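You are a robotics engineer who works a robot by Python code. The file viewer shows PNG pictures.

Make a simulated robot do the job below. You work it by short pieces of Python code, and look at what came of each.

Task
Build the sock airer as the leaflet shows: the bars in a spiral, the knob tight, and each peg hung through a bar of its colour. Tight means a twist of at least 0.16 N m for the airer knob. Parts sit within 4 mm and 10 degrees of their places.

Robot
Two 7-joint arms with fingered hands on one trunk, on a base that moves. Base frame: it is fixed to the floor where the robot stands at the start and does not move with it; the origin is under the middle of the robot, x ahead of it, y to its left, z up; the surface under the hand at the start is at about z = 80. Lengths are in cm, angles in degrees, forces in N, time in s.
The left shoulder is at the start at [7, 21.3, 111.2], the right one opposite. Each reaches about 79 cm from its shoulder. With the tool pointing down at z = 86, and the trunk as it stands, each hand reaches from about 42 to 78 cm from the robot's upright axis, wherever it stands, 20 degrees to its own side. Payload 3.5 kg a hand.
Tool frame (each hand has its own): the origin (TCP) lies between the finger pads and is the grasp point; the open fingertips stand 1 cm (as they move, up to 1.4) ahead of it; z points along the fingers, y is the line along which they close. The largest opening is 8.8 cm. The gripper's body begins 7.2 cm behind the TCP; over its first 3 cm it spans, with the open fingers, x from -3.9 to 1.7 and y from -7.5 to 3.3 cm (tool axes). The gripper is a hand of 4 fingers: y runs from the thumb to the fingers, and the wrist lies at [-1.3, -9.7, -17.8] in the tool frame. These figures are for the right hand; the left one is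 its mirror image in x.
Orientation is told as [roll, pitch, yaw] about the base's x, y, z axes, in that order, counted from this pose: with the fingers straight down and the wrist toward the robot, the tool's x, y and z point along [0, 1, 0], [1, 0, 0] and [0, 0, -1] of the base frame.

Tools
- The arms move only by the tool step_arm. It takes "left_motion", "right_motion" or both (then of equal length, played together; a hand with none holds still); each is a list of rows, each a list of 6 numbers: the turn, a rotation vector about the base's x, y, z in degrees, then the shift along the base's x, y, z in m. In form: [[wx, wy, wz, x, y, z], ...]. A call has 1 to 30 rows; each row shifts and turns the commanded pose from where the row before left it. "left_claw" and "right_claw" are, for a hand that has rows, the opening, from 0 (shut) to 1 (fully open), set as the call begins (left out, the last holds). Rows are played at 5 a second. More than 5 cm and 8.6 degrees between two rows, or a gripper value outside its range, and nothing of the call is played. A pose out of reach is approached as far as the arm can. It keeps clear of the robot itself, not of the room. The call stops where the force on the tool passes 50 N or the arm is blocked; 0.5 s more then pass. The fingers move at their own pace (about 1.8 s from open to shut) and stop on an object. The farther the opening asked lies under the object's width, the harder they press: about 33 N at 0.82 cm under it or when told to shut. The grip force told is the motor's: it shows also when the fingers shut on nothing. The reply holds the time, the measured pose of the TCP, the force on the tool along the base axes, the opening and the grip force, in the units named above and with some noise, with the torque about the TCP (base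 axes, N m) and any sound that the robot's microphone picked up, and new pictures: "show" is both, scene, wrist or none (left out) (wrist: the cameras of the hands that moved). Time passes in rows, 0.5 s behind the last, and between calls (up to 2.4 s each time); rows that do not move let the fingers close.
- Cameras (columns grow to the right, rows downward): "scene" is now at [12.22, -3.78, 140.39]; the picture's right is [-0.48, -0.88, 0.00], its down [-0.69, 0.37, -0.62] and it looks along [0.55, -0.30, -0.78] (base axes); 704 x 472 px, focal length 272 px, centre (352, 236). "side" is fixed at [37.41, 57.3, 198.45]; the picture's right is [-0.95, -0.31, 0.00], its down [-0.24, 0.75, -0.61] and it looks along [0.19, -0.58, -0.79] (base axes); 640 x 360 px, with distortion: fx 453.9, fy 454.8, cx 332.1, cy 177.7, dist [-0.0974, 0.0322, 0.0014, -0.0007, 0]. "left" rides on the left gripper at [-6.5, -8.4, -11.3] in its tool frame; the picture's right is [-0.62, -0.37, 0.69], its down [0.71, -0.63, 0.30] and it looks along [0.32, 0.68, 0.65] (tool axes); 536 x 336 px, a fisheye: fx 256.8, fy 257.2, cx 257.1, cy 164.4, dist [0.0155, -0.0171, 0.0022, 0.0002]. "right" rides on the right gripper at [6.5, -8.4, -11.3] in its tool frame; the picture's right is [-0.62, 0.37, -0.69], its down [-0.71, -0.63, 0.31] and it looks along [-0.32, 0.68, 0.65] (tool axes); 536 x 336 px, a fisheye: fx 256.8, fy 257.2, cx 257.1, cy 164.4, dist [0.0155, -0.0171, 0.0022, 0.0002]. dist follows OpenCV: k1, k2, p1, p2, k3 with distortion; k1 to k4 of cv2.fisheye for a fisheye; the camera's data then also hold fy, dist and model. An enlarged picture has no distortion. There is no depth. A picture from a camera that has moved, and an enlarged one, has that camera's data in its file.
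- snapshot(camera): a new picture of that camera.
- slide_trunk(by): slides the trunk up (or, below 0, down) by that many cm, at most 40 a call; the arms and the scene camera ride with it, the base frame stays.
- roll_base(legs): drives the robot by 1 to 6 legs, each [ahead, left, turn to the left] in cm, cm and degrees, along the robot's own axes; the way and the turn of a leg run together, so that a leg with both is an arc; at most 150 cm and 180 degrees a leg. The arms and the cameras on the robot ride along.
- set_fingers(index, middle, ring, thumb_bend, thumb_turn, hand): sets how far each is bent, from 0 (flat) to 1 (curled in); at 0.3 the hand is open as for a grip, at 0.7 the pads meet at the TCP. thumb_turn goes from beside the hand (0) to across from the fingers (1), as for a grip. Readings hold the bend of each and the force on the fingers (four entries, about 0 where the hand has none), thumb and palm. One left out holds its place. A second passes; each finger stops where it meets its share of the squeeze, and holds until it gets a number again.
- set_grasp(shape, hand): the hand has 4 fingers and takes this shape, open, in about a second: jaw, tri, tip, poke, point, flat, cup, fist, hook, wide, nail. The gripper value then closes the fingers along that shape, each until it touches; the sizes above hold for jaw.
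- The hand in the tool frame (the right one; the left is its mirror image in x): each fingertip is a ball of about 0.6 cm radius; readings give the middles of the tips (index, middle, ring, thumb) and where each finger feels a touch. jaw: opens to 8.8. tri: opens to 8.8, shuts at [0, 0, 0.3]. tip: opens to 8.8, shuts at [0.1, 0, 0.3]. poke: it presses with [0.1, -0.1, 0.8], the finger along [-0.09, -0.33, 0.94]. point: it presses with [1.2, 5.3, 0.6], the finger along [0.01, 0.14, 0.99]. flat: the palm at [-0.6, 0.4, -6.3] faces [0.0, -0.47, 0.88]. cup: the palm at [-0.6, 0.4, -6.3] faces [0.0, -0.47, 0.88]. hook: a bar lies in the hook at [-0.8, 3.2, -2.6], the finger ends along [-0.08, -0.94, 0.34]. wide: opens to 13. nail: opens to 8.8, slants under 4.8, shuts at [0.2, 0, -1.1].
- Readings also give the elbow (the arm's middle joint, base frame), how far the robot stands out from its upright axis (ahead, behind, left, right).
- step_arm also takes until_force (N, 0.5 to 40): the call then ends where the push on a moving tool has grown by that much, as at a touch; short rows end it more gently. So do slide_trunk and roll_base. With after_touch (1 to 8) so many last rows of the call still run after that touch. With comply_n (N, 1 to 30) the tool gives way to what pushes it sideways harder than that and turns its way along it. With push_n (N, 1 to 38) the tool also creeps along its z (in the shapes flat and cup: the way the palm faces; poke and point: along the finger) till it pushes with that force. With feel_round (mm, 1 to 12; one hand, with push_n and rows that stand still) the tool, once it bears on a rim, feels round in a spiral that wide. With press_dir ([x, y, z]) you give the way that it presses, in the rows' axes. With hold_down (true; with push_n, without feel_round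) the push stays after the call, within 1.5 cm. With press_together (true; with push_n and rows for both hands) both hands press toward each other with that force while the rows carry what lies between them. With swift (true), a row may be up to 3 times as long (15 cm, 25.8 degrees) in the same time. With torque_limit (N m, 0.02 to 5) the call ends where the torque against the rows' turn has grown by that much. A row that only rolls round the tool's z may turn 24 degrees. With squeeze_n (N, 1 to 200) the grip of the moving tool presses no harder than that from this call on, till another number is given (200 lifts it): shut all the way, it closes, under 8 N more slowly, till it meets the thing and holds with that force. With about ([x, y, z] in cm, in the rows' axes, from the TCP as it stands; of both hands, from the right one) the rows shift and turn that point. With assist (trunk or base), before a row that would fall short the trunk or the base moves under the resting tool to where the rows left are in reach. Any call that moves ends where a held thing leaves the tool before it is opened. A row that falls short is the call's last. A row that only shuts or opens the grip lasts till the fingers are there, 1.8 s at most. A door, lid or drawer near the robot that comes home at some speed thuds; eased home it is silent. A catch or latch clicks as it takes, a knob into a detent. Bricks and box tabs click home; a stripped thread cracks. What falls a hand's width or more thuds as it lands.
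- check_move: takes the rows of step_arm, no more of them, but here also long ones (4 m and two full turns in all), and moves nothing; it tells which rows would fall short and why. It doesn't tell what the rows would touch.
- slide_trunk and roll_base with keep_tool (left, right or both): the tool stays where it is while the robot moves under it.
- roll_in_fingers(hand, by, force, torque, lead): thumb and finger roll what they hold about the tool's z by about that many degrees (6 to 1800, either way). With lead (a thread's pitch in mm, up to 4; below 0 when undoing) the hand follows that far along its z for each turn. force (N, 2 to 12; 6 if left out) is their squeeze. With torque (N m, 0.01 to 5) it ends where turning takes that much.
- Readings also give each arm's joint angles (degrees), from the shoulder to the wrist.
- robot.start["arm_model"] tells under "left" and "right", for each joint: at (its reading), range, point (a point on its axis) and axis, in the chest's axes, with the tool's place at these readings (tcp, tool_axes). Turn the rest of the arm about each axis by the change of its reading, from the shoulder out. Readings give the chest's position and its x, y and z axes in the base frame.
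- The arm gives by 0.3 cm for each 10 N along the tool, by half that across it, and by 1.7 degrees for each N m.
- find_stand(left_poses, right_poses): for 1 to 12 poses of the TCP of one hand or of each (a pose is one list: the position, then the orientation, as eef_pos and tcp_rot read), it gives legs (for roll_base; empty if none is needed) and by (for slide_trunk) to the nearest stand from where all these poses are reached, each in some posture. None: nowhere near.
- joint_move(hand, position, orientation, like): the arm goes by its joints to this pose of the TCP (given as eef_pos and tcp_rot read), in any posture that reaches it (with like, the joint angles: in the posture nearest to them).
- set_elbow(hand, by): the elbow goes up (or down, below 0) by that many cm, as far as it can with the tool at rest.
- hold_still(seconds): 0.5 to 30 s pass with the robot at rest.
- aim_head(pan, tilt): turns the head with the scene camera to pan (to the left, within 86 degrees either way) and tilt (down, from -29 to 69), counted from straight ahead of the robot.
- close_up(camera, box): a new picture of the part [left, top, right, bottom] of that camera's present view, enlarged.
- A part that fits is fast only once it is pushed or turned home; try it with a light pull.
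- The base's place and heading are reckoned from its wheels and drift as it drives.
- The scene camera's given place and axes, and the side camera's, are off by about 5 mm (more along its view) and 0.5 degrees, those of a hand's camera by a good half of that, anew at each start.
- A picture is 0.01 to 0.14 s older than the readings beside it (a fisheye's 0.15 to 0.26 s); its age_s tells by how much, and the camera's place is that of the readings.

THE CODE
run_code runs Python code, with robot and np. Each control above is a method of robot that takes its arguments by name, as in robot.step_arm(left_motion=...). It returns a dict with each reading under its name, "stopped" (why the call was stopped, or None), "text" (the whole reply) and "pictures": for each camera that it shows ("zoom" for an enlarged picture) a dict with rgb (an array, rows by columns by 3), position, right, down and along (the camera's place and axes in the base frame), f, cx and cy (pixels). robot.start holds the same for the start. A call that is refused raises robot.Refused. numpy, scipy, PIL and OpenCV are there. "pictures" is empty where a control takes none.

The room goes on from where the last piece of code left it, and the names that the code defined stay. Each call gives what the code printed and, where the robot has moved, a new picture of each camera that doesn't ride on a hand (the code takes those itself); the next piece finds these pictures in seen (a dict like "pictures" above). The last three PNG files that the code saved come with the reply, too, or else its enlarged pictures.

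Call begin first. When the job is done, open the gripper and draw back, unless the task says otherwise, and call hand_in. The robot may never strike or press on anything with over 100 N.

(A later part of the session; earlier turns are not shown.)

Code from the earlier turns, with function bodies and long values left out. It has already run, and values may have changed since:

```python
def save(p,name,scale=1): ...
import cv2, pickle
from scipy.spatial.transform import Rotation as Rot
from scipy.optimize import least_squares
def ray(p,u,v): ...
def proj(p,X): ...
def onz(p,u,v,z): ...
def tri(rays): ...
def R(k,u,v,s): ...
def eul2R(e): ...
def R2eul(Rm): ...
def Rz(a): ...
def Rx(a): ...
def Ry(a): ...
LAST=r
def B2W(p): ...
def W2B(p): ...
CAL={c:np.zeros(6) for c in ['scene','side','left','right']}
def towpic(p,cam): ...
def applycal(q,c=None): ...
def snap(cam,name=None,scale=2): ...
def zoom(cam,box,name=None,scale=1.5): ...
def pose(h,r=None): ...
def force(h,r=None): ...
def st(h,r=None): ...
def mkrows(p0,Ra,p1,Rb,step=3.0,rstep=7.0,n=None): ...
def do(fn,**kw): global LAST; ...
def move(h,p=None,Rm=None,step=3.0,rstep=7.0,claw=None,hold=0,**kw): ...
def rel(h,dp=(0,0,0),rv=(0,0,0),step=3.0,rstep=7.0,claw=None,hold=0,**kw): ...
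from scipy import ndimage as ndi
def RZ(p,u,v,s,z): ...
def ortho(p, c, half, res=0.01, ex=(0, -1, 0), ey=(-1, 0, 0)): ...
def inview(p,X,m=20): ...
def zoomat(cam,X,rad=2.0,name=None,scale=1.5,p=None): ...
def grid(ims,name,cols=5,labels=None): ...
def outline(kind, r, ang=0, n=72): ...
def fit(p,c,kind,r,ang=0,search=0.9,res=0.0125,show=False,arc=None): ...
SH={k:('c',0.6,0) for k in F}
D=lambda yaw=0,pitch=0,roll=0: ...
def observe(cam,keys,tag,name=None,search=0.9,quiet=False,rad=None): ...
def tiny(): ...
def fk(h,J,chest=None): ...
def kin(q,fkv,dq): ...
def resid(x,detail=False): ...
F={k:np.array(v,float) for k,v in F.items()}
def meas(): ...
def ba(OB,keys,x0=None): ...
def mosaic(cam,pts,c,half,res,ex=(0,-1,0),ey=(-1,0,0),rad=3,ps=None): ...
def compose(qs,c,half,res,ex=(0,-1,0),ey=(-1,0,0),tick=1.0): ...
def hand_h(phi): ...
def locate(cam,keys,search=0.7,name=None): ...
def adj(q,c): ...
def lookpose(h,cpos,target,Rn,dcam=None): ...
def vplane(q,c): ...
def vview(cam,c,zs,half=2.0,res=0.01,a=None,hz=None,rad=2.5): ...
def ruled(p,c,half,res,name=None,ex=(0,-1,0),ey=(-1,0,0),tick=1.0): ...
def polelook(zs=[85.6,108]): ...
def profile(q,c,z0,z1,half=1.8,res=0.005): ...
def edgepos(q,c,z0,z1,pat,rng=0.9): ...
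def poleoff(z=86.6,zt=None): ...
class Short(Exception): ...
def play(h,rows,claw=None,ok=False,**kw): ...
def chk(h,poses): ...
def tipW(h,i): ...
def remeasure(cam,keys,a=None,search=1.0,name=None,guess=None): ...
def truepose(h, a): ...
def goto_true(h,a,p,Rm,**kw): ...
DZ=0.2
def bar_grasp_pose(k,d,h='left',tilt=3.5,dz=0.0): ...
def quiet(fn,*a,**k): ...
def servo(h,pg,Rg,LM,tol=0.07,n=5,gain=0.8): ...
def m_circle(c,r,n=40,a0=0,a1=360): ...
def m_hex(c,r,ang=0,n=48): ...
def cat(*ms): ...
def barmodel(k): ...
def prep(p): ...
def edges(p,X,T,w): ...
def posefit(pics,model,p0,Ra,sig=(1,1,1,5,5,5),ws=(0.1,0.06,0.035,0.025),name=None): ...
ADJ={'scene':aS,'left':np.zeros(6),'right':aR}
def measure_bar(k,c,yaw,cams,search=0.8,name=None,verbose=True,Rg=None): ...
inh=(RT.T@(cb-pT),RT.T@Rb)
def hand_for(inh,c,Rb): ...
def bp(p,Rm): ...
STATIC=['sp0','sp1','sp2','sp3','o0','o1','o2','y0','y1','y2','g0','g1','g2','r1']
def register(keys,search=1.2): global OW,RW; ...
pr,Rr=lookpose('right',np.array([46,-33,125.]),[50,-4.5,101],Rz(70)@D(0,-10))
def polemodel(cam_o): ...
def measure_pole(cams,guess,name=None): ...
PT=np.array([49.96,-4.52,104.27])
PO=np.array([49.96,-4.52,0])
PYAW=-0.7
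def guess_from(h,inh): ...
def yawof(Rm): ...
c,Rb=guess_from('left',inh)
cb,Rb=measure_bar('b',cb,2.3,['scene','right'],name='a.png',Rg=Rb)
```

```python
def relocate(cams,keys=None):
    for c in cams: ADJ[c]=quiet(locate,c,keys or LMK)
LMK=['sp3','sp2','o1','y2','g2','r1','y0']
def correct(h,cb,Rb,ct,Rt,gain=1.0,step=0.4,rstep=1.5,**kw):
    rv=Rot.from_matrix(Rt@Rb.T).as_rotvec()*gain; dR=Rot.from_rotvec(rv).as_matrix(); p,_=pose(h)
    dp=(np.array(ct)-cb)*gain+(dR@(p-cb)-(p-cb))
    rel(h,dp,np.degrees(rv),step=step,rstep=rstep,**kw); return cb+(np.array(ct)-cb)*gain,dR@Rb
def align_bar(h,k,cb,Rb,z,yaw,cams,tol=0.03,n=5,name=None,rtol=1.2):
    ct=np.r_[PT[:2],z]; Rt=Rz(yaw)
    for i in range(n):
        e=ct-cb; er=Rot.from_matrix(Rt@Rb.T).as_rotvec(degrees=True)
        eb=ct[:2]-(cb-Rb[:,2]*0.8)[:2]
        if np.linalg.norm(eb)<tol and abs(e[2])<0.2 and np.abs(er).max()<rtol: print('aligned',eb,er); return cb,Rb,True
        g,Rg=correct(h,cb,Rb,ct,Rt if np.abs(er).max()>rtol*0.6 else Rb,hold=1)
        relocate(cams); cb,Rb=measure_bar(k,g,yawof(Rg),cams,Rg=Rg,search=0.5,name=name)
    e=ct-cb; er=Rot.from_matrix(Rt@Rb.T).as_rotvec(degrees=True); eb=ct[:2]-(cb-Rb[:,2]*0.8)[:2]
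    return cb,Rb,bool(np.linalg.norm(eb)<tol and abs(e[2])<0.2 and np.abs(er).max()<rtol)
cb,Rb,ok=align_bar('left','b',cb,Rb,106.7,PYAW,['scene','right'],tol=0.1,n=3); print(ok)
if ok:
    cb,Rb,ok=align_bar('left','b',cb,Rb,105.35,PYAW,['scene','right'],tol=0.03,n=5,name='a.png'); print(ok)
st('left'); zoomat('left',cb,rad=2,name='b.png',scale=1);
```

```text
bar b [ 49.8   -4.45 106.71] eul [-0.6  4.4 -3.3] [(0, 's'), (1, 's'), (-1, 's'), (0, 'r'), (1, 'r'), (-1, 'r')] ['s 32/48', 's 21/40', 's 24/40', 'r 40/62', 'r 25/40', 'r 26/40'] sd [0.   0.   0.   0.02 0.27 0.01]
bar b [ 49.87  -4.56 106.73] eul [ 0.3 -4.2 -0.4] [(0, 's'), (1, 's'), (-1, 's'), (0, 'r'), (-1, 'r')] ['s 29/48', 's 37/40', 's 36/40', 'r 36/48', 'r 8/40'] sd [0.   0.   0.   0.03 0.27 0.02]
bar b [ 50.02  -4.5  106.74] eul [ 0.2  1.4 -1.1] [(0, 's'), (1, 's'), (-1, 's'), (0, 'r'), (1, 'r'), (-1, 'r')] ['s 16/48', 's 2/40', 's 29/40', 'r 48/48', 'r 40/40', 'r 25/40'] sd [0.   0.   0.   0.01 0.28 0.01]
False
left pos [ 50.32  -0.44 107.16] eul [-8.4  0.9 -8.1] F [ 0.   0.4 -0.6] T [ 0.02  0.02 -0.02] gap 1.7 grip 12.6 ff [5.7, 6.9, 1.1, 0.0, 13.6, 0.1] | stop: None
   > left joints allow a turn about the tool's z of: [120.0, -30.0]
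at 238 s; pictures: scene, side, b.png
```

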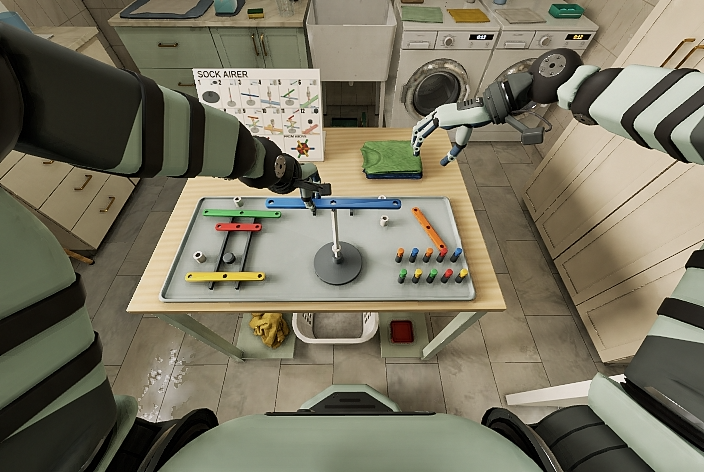

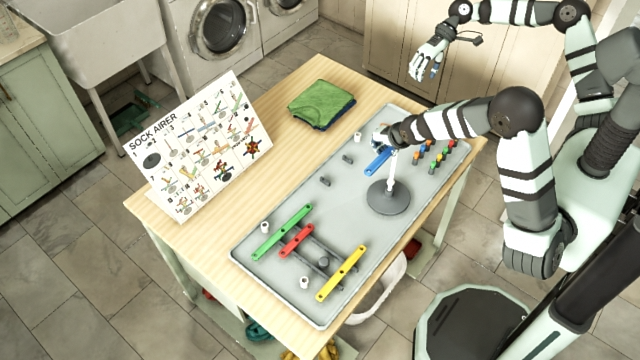

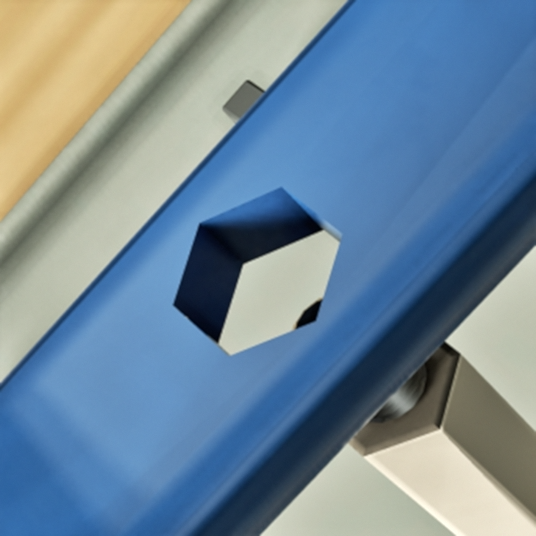

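```python
def pole_lat(q,z,dz=0.4,rng=0.5):
    X=np.r_[PT[:2],z]; ex,d=vplane(q,X); V=[0.685*np.array([np.cos(a),np.sin(a),0]) for a in np.radians(PYAW+np.arange(6)*60)]
    t=np.array([v@ex for v in V]); fr=np.array([v@d for v in V]); pat=[t.min(),t.max()]+[a for a,f in zip(t,fr) if f<0 and t.min()+0.05<a<t.max()-0.05]
    im=ortho(q,X,(1.4,dz),0.005,ex=ex,ey=(0,0,-1)).astype(np.float32)
    g=np.linalg.norm(ndi.gaussian_filter1d(im.mean(0),3,axis=0,order=1),axis=1); s=np.arange(len(g))*0.005-1.4
    g=ndi.gaussian_filter1d(np.sqrt(g),2); tt=np.arange(-rng,rng,0.0025); Vv=np.array([np.interp(tt+e,s,g) for e in pat]); k=Vv.sum(0).argmax()
    return tt[k],ex,float(min(Vv[0,k],Vv[1,k])/np.median(g))
def locate2(cam,keys,zs=(103,101,98,95,92),verbose=False):
    ps=snap(cam); ob=[]; pl=[]
    for k in keys:
        if not inview(ps,F[k]): continue
        try: q=zoomat(cam,F[k],p=ps,rad=1.5)
        except robot.Refused: continue
        if q['f']<400: continue
        o=fit(q,F[k],*SH[k],search=0.7)
        if o is not None and o['q']>0.7 and abs(o['r']-SH[k][1])<0.04: o['k']=k; ob.append(o)
    def rs(c,pole=True):
        out=[]
        for o in ob:
            q=applycal(dict(o['p']),CAL[cam]+c); oo,d=ray(q,*o['uv']); v=F[o['k']]-oo; out+=list((v-(v@d)*d)/0.015)
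        for q0,uv,z in pl:
            q=applycal(dict(q0),CAL[cam]+c); oo,d=ray(q,*uv); n=np.cross(d,[0,0,1]); n/=np.linalg.norm(n); out.append((np.r_[PT[:2],z]-oo)@n/0.008)
        return np.r_[out,c/np.array([.08]*3+[.12]*3)]
    c=least_squares(rs,np.zeros(6),loss='soft_l1').x; log=[]
    for z in zs:
        X=np.r_[PT[:2],z]
        if not inview(ps,X): continue
        q=adj(zoomat(cam,X,p=ps,rad=1.6),c)
        if q['f']<400: continue
        t,ex,sc=pole_lat(q,z,rng=0.25); log.append((z,round(t,3),round(sc,1)))
        if sc>1.6 and abs(t)<0.2: pl.append(({k:v for k,v in q.items() if k!='rgb'},proj(q,X+t*ex),z))
    s=least_squares(rs,c,loss='cauchy',f_scale=2); ADJ[cam]=s.x
    if verbose: print(cam,[o['k'] for o in ob],log,s.x,'cost %.1f'%s.cost)
    return len(pl)
def posefit(pics,model,p0,Ra,sig=(1,1,1,5,5,5),ws=(0.12,0.06,0.035,0.025),name=None,nuis=None):
    cams_=sorted({p['cam'] for p in pics}); p0=np.array(p0,float); x=np.zeros(6+3*len(cams_)); B={}; sg=list(sig)
    for c in cams_:
        p=[p for p in pics if p['cam']==c][0]; ex,d=vplane(p,p0); B[c]=np.array([ex,d,[0,0,1]]).T
        sg+=list((nuis or {}).get(c,(0.015,0.03,0.03) if c=='scene' else (0.015,0.08,0.08)))
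    def XT(x,p):
        i=6+3*cams_.index(p['cam']); Rm=Rot.from_rotvec(np.radians(x[3:6])).as_matrix()@Ra; c=p0+x[:3]+B[p['cam']]@x[i:i+3]
        Pm,Tm=model((p['position']-c)@Rm) if callable(model) else model
        return Pm@Rm.T+c,Tm@Rm.T
    for w in ws:
        E=[edges(p,*XT(x,p),w) for p in pics]; fs=max(1,w/0.04)
        def rs(x):
            e=np.concatenate([(((proj(p,XT(x,p)[0])-Q)*n).sum(1)/sc)[ok]/0.01 for p,(Q,n,sc,ok,ins) in zip(pics,E)])
            return np.r_[np.sign(e)*fs*np.sqrt(np.log1p((e/fs)**2)),x/np.array(sg)]
        o=least_squares(rs,x); x=o.x
    inl=[]; ims=[]
    for p,(Q,n,sc,ok,ins) in zip(pics,E):
        uv=proj(p,XT(x,p)[0]); e=((uv-Q)*n).sum(1)/sc; g=ok&(abs(e)<0.02); inl.append('%s%d/%d'%(p['cam'][0],g.sum(),ins.sum()))
        if name and ins.any():
            c=uv[ins].mean(0); hw=max(np.abs(uv[ins]-c).max()*1.5,30); s=120/hw
            im=cv2.warpAffine(p['rgb'].astype(np.uint8),np.array([[s,0,120-s*(c[0]-.5)],[0,s,120-s*(c[1]-.5)]]),(240,240),flags=cv2.INTER_CUBIC)
            for (u,v),gg in zip(uv[ins],g[ins]): cv2.circle(im,(int(round((u-c[0])*s+120)),int(round((v-c[1])*s+120))),1,(255,0,255) if gg else (255,255,0),-1)
            ims.append(im)
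    if name and ims: grid(ims,name,5)
    return p0+x[:3],Rot.from_rotvec(np.radians(x[3:6])).as_matrix()@Ra,' '.join(inl),x[6:]
LMK=['sp3','sp2','o1','o0','y2','g2','r1','y0']
def relocate(cams,verbose=False):
    for c in cams: locate2(c,LMK,zs=ZS,verbose=verbose)
ZS=(103,101,98,95,92)
relocate(['scene','right','left'],True)
cb,Rb=measure_bar('b',cb,-1,['scene','right','left'],name='a.png',search=0.5)
```

```text
scene ['sp3', 'o1', 'o0', 'y2', 'g2', 'r1', 'y0'] [(103, np.float64(-0.017), 6.6), (101, np.float64(-0.025), 8.7), (98, np.float64(-0.027), 8.8), (95, np.float64(-0.022), 7.7), (92, np.float64(-0.017), 4.4)] [ 0.04 -0.01 -0.01 -0.01 -0.02  0.01] cost 2.1
right ['sp3', 'sp2', 'y2', 'g2', 'r1', 'y0'] [(103, np.float64(0.015), 0.9), (101, np.float64(0.02), 0.4), (98, np.float64(0.005), 0.8), (95, np.float64(0.008), 2.0), (92, np.float64(0.008), 7.0)] [-0.05 -0.11  0.   -0.03 -0.   -0.09] cost 2.1
left ['sp2', 'r1'] [(103, np.float64(0.01), 9.3), (101, np.float64(0.015), 7.3), (98, np.float64(0.005), 2.4), (95, np.float64(0.01), 3.0), (92, np.float64(0.01), 4.3)] [-0.07 -0.04 -0.06  0.12 -0.07  0.4 ] cost 4.5
bar b [ 50.02  -4.49 106.67] eul [ 0.2  0.3 -1.2] [(0, 's'), (1, 's'), (-1, 's'), (0, 'r'), (1, 'r'), (-1, 'r'), (0, 'l'), (1, 'l')] s44/48 s4/40 s7/40 r46/48 r40/40 r40/40 l45/48 l36/40 sd [-0.02  0.06  0.14 -0.   -0.07  0.11  0.02 -0.   -0.03]
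at 238 s; pictures: a.png
```

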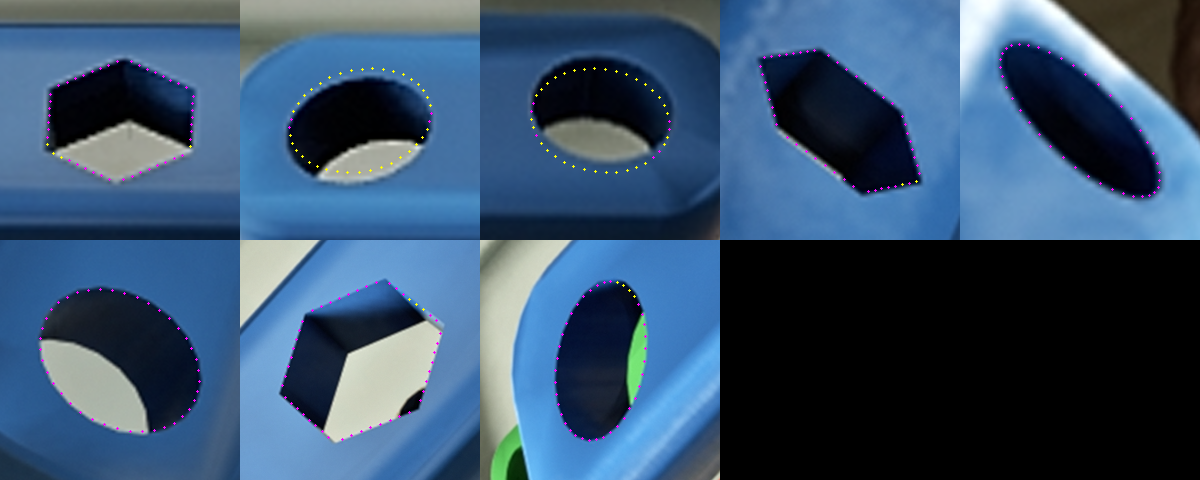

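```python
for i in range(3):
    do('hold_still',seconds=0.5)
    measure_bar('b',cb,-1,['scene'],search=0.5); measure_bar('b',cb,-1,['left'],search=0.5)
tiny()
```

```text
bar b [ 50.    -4.53 106.71] eul [-0.1 -0.2 -0.8] [(0, 's'), (1, 's'), (-1, 's')] s45/48 s38/40 s37/40 sd [-0. -0. -0.]
bar b [ 50.1   -4.48 106.82] eul [ 0.2 -0.4 -1.1] [(0, 'l'), (1, 'l'), (-1, 'l')] l44/48 l37/40 l34/40 sd [ 0.  0. -0.]
bar b [ 50.    -4.53 106.72] eul [-0.1 -0.2 -0.8] [(0, 's'), (1, 's'), (-1, 's')] s45/48 s38/40 s37/40 sd [ 0. -0. -0.]
bar b [ 50.11  -4.48 106.82] eul [ 0.2 -0.4 -1.1] [(0, 'l'), (1, 'l'), (-1, 'l')] l44/48 l38/40 l33/40 sd [ 0.  0. -0.]
bar b [ 50.    -4.53 106.72] eul [-0.1 -0.2 -0.8] [(0, 's'), (1, 's'), (-1, 's')] s45/48 s38/40 s37/40 sd [ 0. -0. -0.]
bar b [ 50.11  -4.49 106.82] eul [ 0.2 -0.4 -1.1] [(0, 'l'), (1, 'l'), (-1, 'l')] l44/48 l39/40 l33/40 sd [ 0.  0. -0.]
at 240 s; pictures: scene, side, t.png
```

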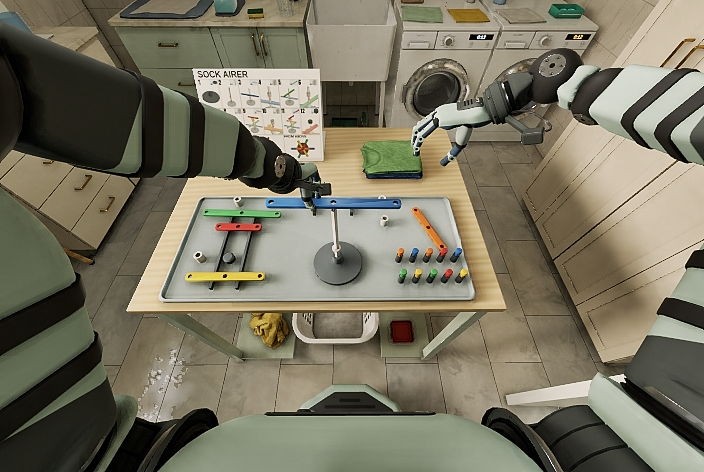

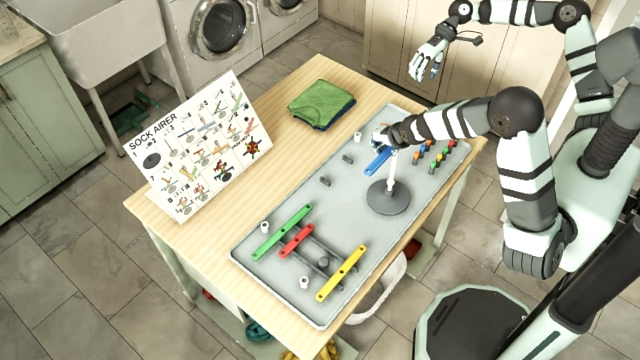

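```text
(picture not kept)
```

```python
def align_bar(h,k,cb,Rb,z,yaw,cams,tol=0.03,n=5,name=None,rtol=1.2,gain=1.0):
    ct=np.r_[PT[:2],z]; Rt=Rz(yaw)
    for i in range(n+1):
        e=ct-cb; er=Rot.from_matrix(Rt@Rb.T).as_rotvec(degrees=True)
        eb=ct[:2]-(cb-Rb[:,2]*0.8)[:2]
        if np.linalg.norm(eb)<tol and abs(e[2])<0.2 and np.abs(er).max()<rtol: print('aligned',eb,er); return cb,Rb,True
        if i==n: break
        g,Rg=correct(h,cb,Rb,ct,Rt if np.abs(er).max()>rtol*0.7 else Rb,gain=gain if np.linalg.norm(e)<0.3 else 1,step=0.3,rstep=1.0,hold=3)
        relocate(cams); cb,Rb=measure_bar(k,g,yawof(Rg),cams,Rg=Rg,search=0.5,name=name)
    return cb,Rb,False
cb=np.array([50.0,-4.53,106.72]); Rb=Rz(-0.8); ZS=(103,100,96,92)
cb,Rb,ok=align_bar('left','b',cb,Rb,105.35,PYAW,['scene','right'],tol=0.03,n=5,name='a.png',gain=0.8); print(ok)
st('left'); zoomat('left',cb,rad=2,name='b.png',scale=1);
```

```text
bar b [ 50.01  -4.52 105.37] eul [ 0.4  0.4 -0.7] [(0, 's'), (1, 's'), (-1, 's'), (0, 'r'), (1, 'r'), (-1, 'r')] s39/48 s38/40 s36/40 r47/48 r40/40 r35/40 sd [ 0.01 -0.01 -0.03 -0.   -0.04  0.  ]
bar b [ 50.02  -4.52 105.38] eul [ 0.4  0.3 -0.7] [(0, 's'), (1, 's'), (-1, 's'), (0, 'r'), (1, 'r'), (-1, 'r')] s40/48 s38/40 s36/40 r47/48 r39/40 r37/40 sd [ 0.01 -0.   -0.03 -0.   -0.04  0.  ]
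bar b [ 49.92  -4.5  105.3 ] eul [ 0.3  0.3 -1.2] [(0, 's'), (1, 's'), (-1, 's'), (0, 'r'), (1, 'r'), (-1, 'r')] s36/48 s37/40 s36/40 r41/48 r36/40 r30/40 sd [ 0.01  0.09 -0.08  0.   -0.05  0.01]
bar b [ 49.94  -4.5  105.32] eul [ 0.4  0.3 -1.2] [(0, 's'), (1, 's'), (-1, 's'), (0, 'r'), (1, 'r'), (-1, 'r')] s37/48 s38/40 s36/40 r43/48 r40/40 r33/40 sd [ 0.01  0.   -0.04 -0.   -0.05  0.01]
bar b [ 49.97  -4.49 105.35] eul [ 0.4  0.5 -1.2] [(0, 's'), (1, 's'), (-1, 's'), (0, 'r'), (1, 'r'), (-1, 'r')] s40/48 s38/40 s36/40 r47/48 r40/40 r36/40 sd [ 0.01 -0.   -0.03 -0.   -0.05  0.  ]
False
left pos [ 50.1   -0.46 105.76] eul [-8.4  0.8 -8.1] F [-0.1 -0.1  0.1] T [ 0.02  0.01 -0.02] gap 1.7 grip 12.0 ff [6.0, 7.0, 0.8, 0.1, 13.6, 0.0] | stop: None
   > left joints allow a turn about the tool's z of: [120.0, -30.0]
at 245 s; pictures: scene, side, a.png, b.png
```

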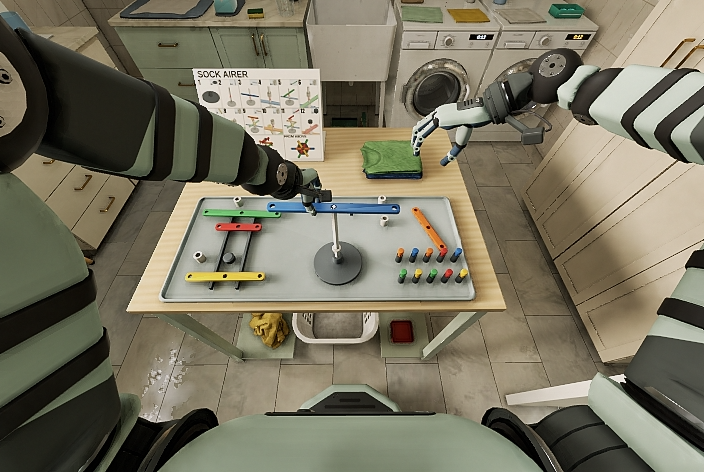

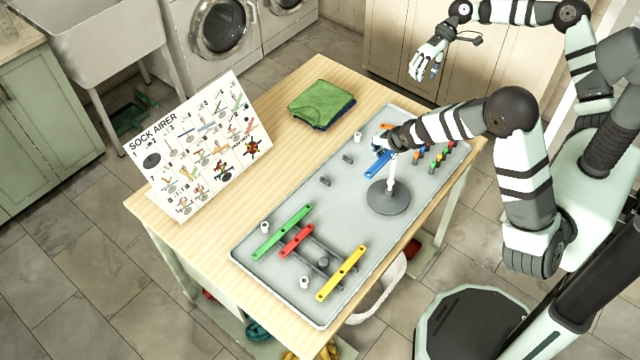

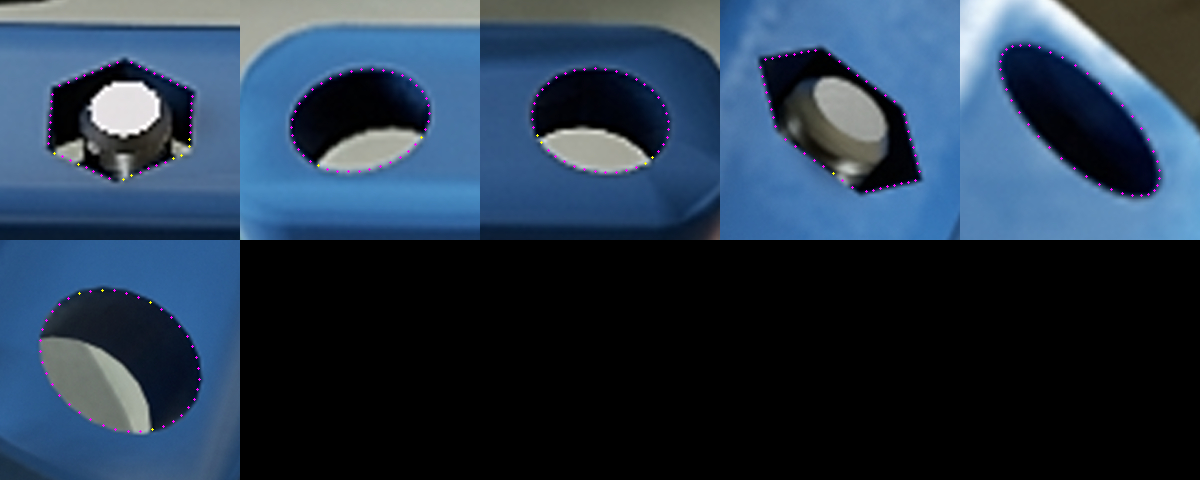

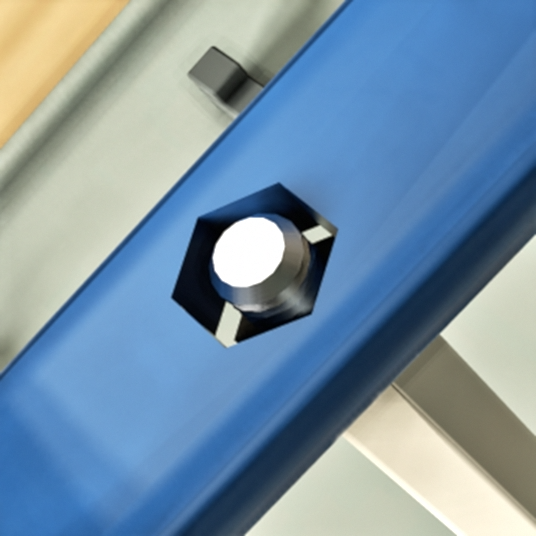

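```python
rel('left',(0,-0.03,0),hold=1); rel('left',(0,0,-0.55),step=0.11,hold=3,until_force=2); st('left')
relocate(['scene','right']); cb,Rb=measure_bar('b',cb+[0,0,-0.45],-1,['scene','right'],search=0.5,name='a.png')
```

```text
left pos [ 50.18  -0.48 105.14] eul [-8.4  0.8 -8.1] F [-0.8  0.3  0.3] T [0.03 0.   0.01] gap 1.7 grip 12.2 ff [5.9, 6.9, 0.8, 0.0, 13.7, 0.0] | stop: None
   > left joints allow a turn about the tool's z of: [130.0, -30.0]
bar b [ 49.96  -4.57 104.78] eul [ 0.6  0.4 -1.3] [(0, 's'), (1, 's'), (-1, 's'), (0, 'r'), (1, 'r'), (-1, 'r')] s32/48 s38/40 s45/49 r27/48 r37/40 r37/40 sd [ 0.01 -0.05  0.01 -0.   -0.04 -0.  ]
at 247 s; pictures: scene, side, a.png
```

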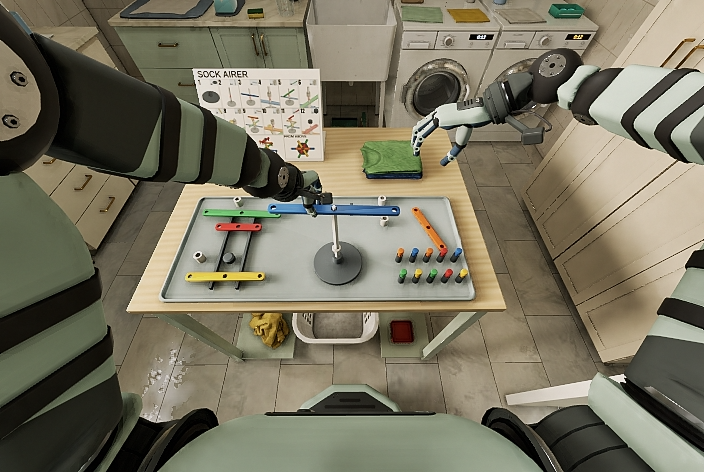

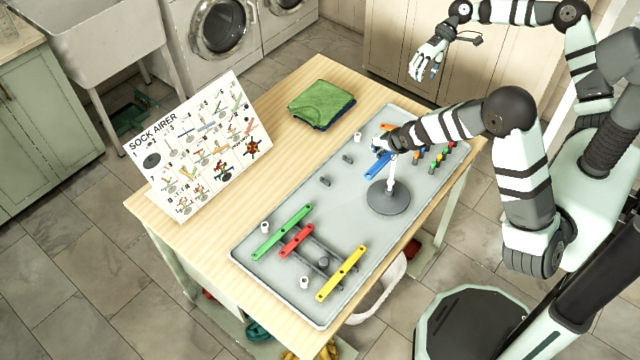

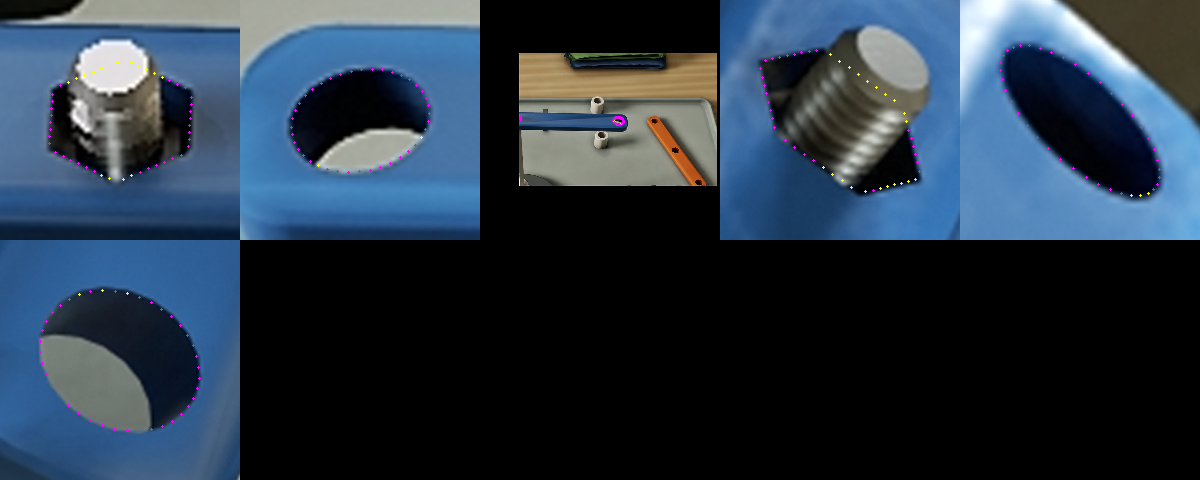

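```python
def slide_bar(h,k,cb,Rb,zend,cams=('scene',),stage=3.0,first=1.2):
    dz=first
    while cb[2]>zend+0.12:
        d=min(dz,cb[2]-zend); dz=stage
        r=rel(h,(0,0,-d),step=0.3,hold=2,until_force=2.5); f=force(h)[0]; stp=r['stopped']; heard=[l for l in r['text'].split('\n') if 'heard' in l]
        for c in cams: ADJ[c]=quiet(locate,c,LMK[:5])
        g=cb-[0,0,d]; cb,Rb=measure_bar(k,g,yawof(Rb),list(cams),search=0.6,Rg=Rb)
        print('   F',f,'ff',LAST[h+'_finger forces'],stp,heard)
        if stp or abs(cb[2]-g[2])>0.35 or Rb[2,2]<np.cos(np.radians(3.5)): print('check!'); break
    return cb,Rb
cb,Rb=slide_bar('left','b',cb,Rb,90.3); st('left'); tiny()
```

```text
bar b [ 49.93  -4.48 103.58] eul [ 0.1 -0.1 -1.4] [(1, 's'), (-1, 's')] s44/57 s44/49 sd [-0. -0.  0.]
   F [-0.44  0.05 -0.1 ] ff [5.8, 7.0, 0.9, 0.0, 13.8, 0.1] None []
bar b [ 49.94  -4.53 100.57] eul [ 1.   0.9 -0.1] [(1, 's'), (-1, 's')] s42/67 s43/66 sd [ 0.  0. -0.]
   F [-1.01 -0.17 -0.6 ] ff [5.2, 6.1, 1.8, 0.0, 13.3, 0.0] None []
bar b [49.96 -4.55 97.58] eul [2.1 0.3 0.1] [(-1, 's')] s59/88 sd [0. 0. 0.]
   F [ 0.18 -0.47  0.2 ] ff [5.3, 5.8, 2.1, 0.0, 13.6, 0.1] None []
bar b [50.24 -4.54 93.99] eul [ 2.5  0.6 -1.6] [(-1, 's')] s49/88 sd [ 0.  0. -0.]
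   F [ 0.23  0.52 -0.9 ] ff [4.5, 5.5, 2.7, 0.0, 13.0, 0.0] None []
check!
left pos [50.26 -0.51 94.99] eul [-8.4  0.8 -8.1] F [ 0.2  0.5 -0.9] T [ 0.02 -0.02 -0.02] gap 1.67 grip 12.3 ff [4.5, 5.5, 2.7, 0.0, 13.0, 0.0] | stop: None
   > left joints allow a turn about the tool's z of: [230.0, -20.0]
at 256 s; pictures: scene, side, t.png
```

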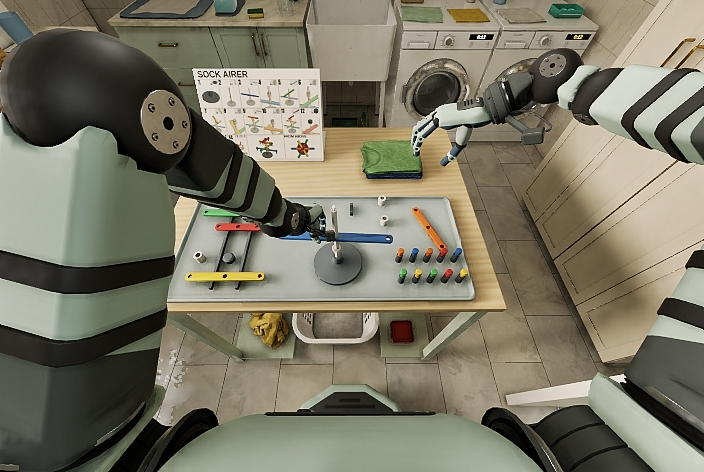

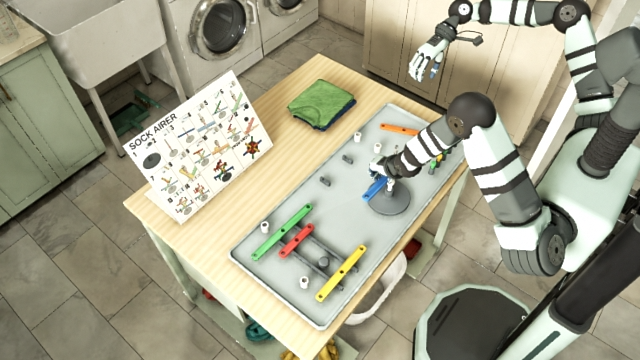

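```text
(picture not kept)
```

```python
ADJ['right']=quiet(locate,'right',LMK)
cb,Rb=measure_bar('b',np.r_[PT[:2],94.5],-0.5,['scene','right'],search=0.6)
cb,Rb=slide_bar('left','b',cb,Rb,90.0,cams=('scene','right'),first=2.5); st('left'); zoomat('right',[50,-4.5,90],rad=6,name='a.png');
```

```text
bar b [49.79 -4.6  94.74] eul [ 5.7 -0.2  0.2] [(-1, 's'), (-1, 'r')] s44/88 r38/40 sd [-0.   -0.01  0.11  0.    0.01 -0.02]
bar b [49.98 -4.61 92.16] eul [ 6.1 -0.2 -0.4] [(-1, 's'), (-1, 'r')] s46/88 r36/40 sd [-0.   -0.01  0.1   0.    0.01 -0.01]
   F [ 0.41 -0.81 -0.5 ] ff [4.7, 5.5, 2.7, 0.0, 13.0, 0.0] None []
check!
left pos [50.21 -0.62 92.38] eul [-8.4  0.8 -8.1] F [ 0.4 -0.8 -0.5] T [ 0.04 -0.03  0.04] gap 1.67 grip 11.8 ff [4.7, 5.5, 2.7, 0.0, 13.0, 0.0] | stop: None
   > left joints allow a turn about the tool's z of: [230.0, -20.0]
at 259 s; pictures: scene, side, a.png
```

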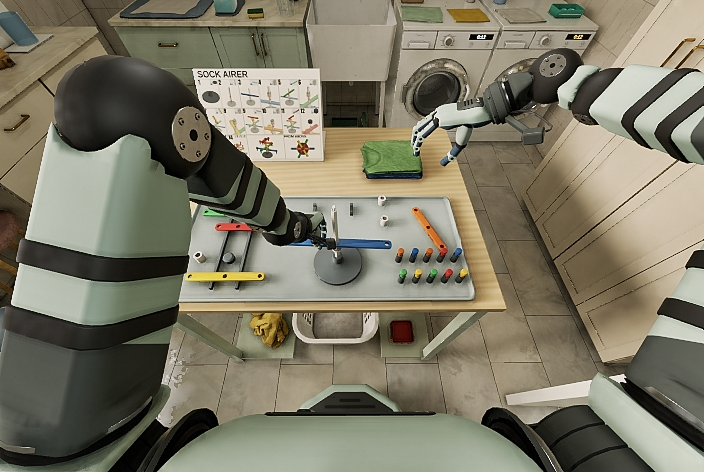

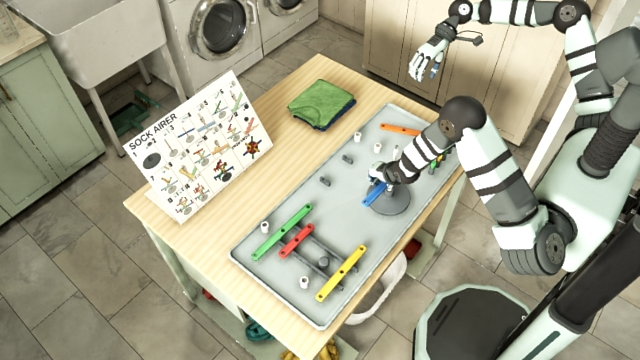

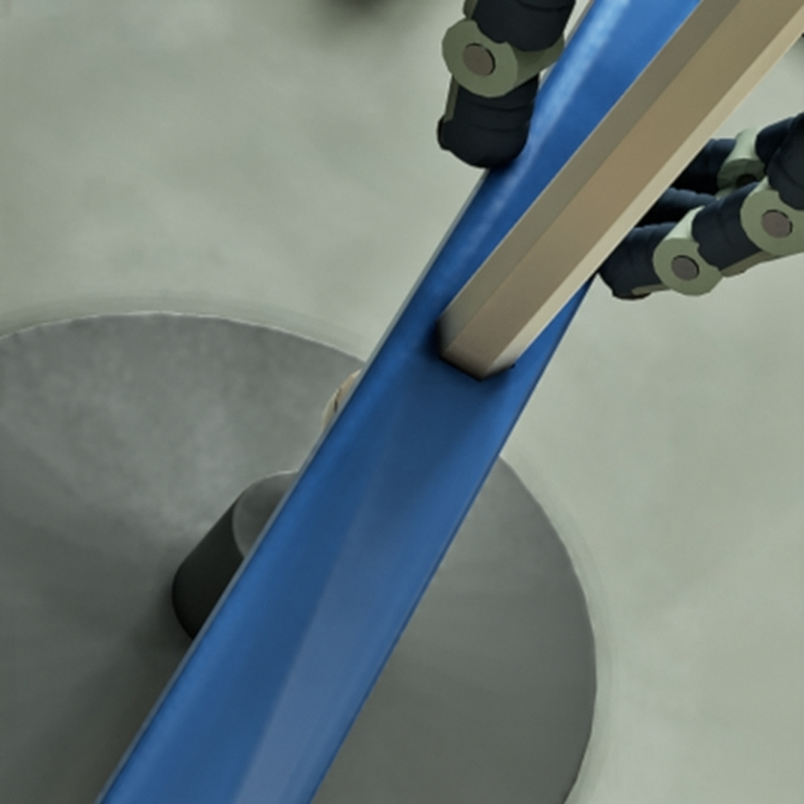

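```python
cb=np.r_[PT[:2],92.0]
correct('left',cb,Rx(3.5),cb,np.eye(3),step=0.2,rstep=0.8)
rel('left',(0,0,-2.1),step=0.25,until_force=2.5,hold=2); st('left')
rel('left',claw=0.42,hold=5); st('left')
p0,Rm=pose('left'); rel('left',(0,0,2),step=0.5); rel('left',(0,5,3),step=1.5); rel('left',(3,10,4),step=3,hold=2)
relocate(['scene','right']); cb,Rb=measure_bar('b',np.r_[PT[:2],89.85],-0.5,['scene','right'],search=0.6)
zoomat('scene',[50,-4.5,94],rad=12,name='a.png');
```

```text
left pos [50.25 -0.6  90.13] eul [-11.7   0.6  -8.2] F [0.6 1.1 0.9] T [-0.02 -0.02 -0.03] gap 1.68 grip 12.0 ff [5.4, 5.3, 2.6, 0.0, 13.6, 0.0] | stop: None
   > left joints allow a turn about the tool's z of: [220.0, -110.0]
left pos [50.13 -0.54 90.21] eul [-11.7   0.6  -8.2] F [ 1.2  0.  -0.3] T [-0.02  0.02 -0.01] gap 3.6 grip 0.0 ff [0.0, 0.0, 0.1, 0.0, 0.0, 0.0] | stop: None
   > left joints allow a turn about the tool's z of: [220.0, -110.0]
bar b [49.93 -4.56 89.91] eul [ 0.  -2.  -0.6] [(1, 's'), (-1, 's'), (1, 'r'), (-1, 'r')] s49/88 s50/88 r38/40 r32/40 sd [ 0.01 -0.01 -0.02 -0.   -0.03  0.  ]
at 270 s; pictures: scene, side, a.png
```

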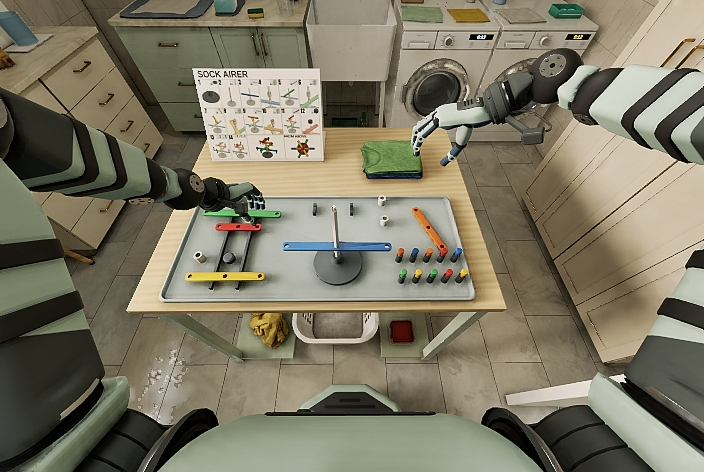

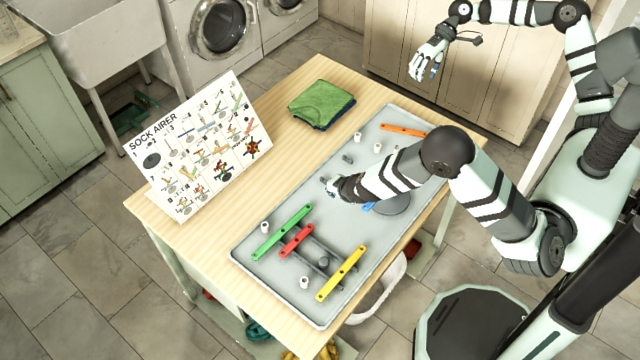

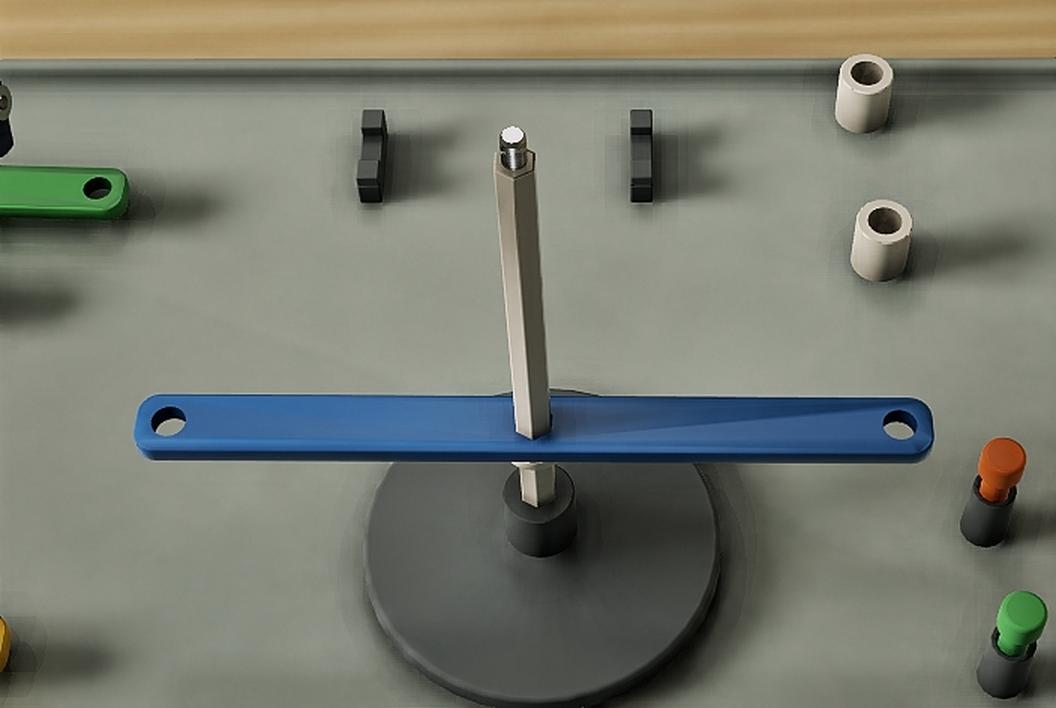

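```python
def leanR(h,yaw,lean=30): return Rz(yaw)@Rx(-lean if h=='left' else lean)@D(0)
Rg=leanR('left',0)
def spacer_grasp(h,k,Rg,hc=1.9):
    s=1 if h=='left' else -1
    return F[k]+[0,0,-2.8+hc+DZ]-Rg@np.array([s*0.15,0,0.3])
pg=spacer_grasp('left','sp0',Rg); print(pg)
print(chk('left',[(pg+[0,0,8],Rg),(pg,Rg),(pg+[0,0,25],Rg),(PO+[0,0,109],leanR('left',-45)),(PO+[0,0,92],leanR('left',-45))]))
move('left',pg+[0,0,12],Rg,claw=0.42); move('left',pg+[0,0,4],Rg,hold=3); st('left')
ADJ['left']=locate('left',['sp0','r0','r1','r2','g1','g2','y0','y1'])
q=adj(zoomat('left',F['sp0']-[0,0,1.2],rad=2.5),ADJ['left']); ex,d=vplane(q,F['sp0'])
grid([ruled(q,F['sp0']-[0,0,1.2],(2,3),0.01,None,ex=ex,ey=(0,0,-1)),ruled(q,F['sp0'],(2,3),0.01)],'a.png')
```

```text
[51.35 34.82 82.87]
every row is in reach
left pos [51.44 34.79 86.78] eul [-30.1  -0.2   0.3] F [ 0.1 -0.1 -0.1] T [0.   0.   0.04] gap 3.6 grip 0.1 ff [0.1, 0.0, 0.0, 0.0, 0.0, 0.0] | stop: None
   > left joints allow a turn about the tool's z of: [20.0, -140.0]
locate left [('r0', [0.2, -0.11]), ('r1', [0.18, -0.15]), ('r2', [0.18, -0.16]), ('g1', [0.24, -0.15]), ('g2', [0.23, -0.19]), ('y1', [0.1, -0.14])] adj [-0.08  0.12  0.   -0.08  0.12 -0.  ] cost 3.7
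at 273 s; pictures: scene, side, a.png
```

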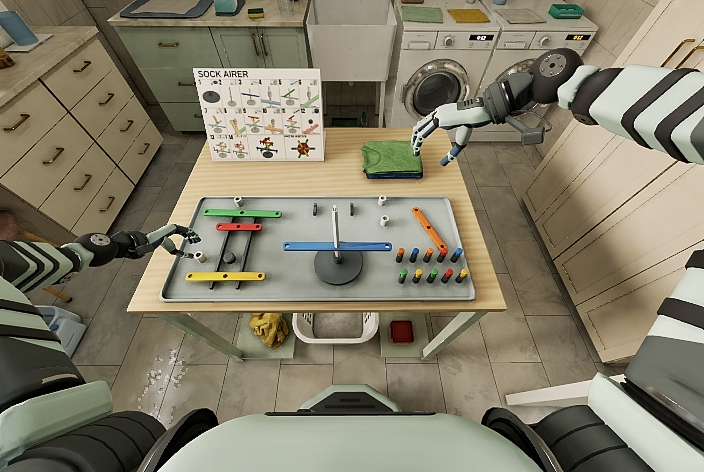

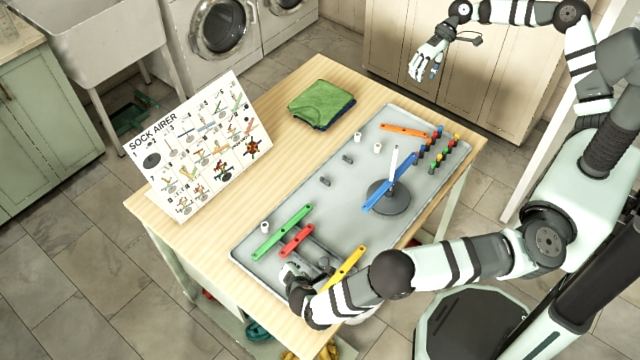

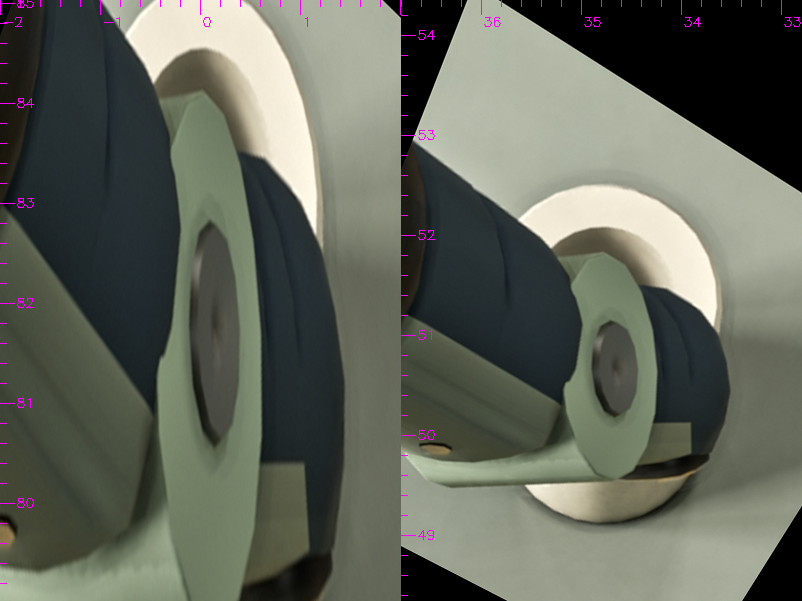

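```python
goto_true('left',ADJ['left'],pg,Rg,step=0.5,until_force=3,hold=2); st('left')
LM=['sp0','r0','r1','r2','g1','g2','y1']
a=servo('left',pg,Rg,LM,tol=0.12,n=2)
rel('left',claw=0,hold=8,squeeze_n=6); st('left'); print(LAST.get('left_touch'),LAST['left_fingertips'])
zoomat('left',F['sp0'],rad=3.5,name='a.png',scale=1.2); zoomat('right',F['sp0'],rad=3.5,name='b.png',scale=1.2);
```

```text
left pos [51.41 34.68 82.95] eul [-29.7   0.   -0.3] F [0.1 0.  0.4] T [ 0.03 -0.02 -0.03] gap 3.6 grip 0.0 ff [0.1, 0.0, 0.0, 0.0, 0.0, 0.0] | stop: None
   > left joints allow a turn about the tool's z of: [20.0, -130.0]
servo 2 err [ 0.03 -0.01 -0.03] rot [-0.25 -0.07  0.41]
left pos [51.13 34.85 83.09] eul [-29.7   0.   -0.3] F [ 0.6 -0.6 -0.4] T [ 0.01 -0.01  0.01] gap 1.7 grip 5.5 ff [4.1, 1.1, 0.0, 0.0, 5.3, 0.0] | stop: None
   > left joints allow a turn about the tool's z of: [20.0, -130.0]
[[-0.42, 0.91, 0.36], [0.68, 0.98, 0.32], None, [-0.07, -1.31, 0.34]] [[-0.45, 1.33, 0.35], [0.93, 1.37, 0.34], [2.28, 0.74, 0.04], [0.02, -1.72, 0.21]]
at 279 s; pictures: scene, side, a.png, b.png
```

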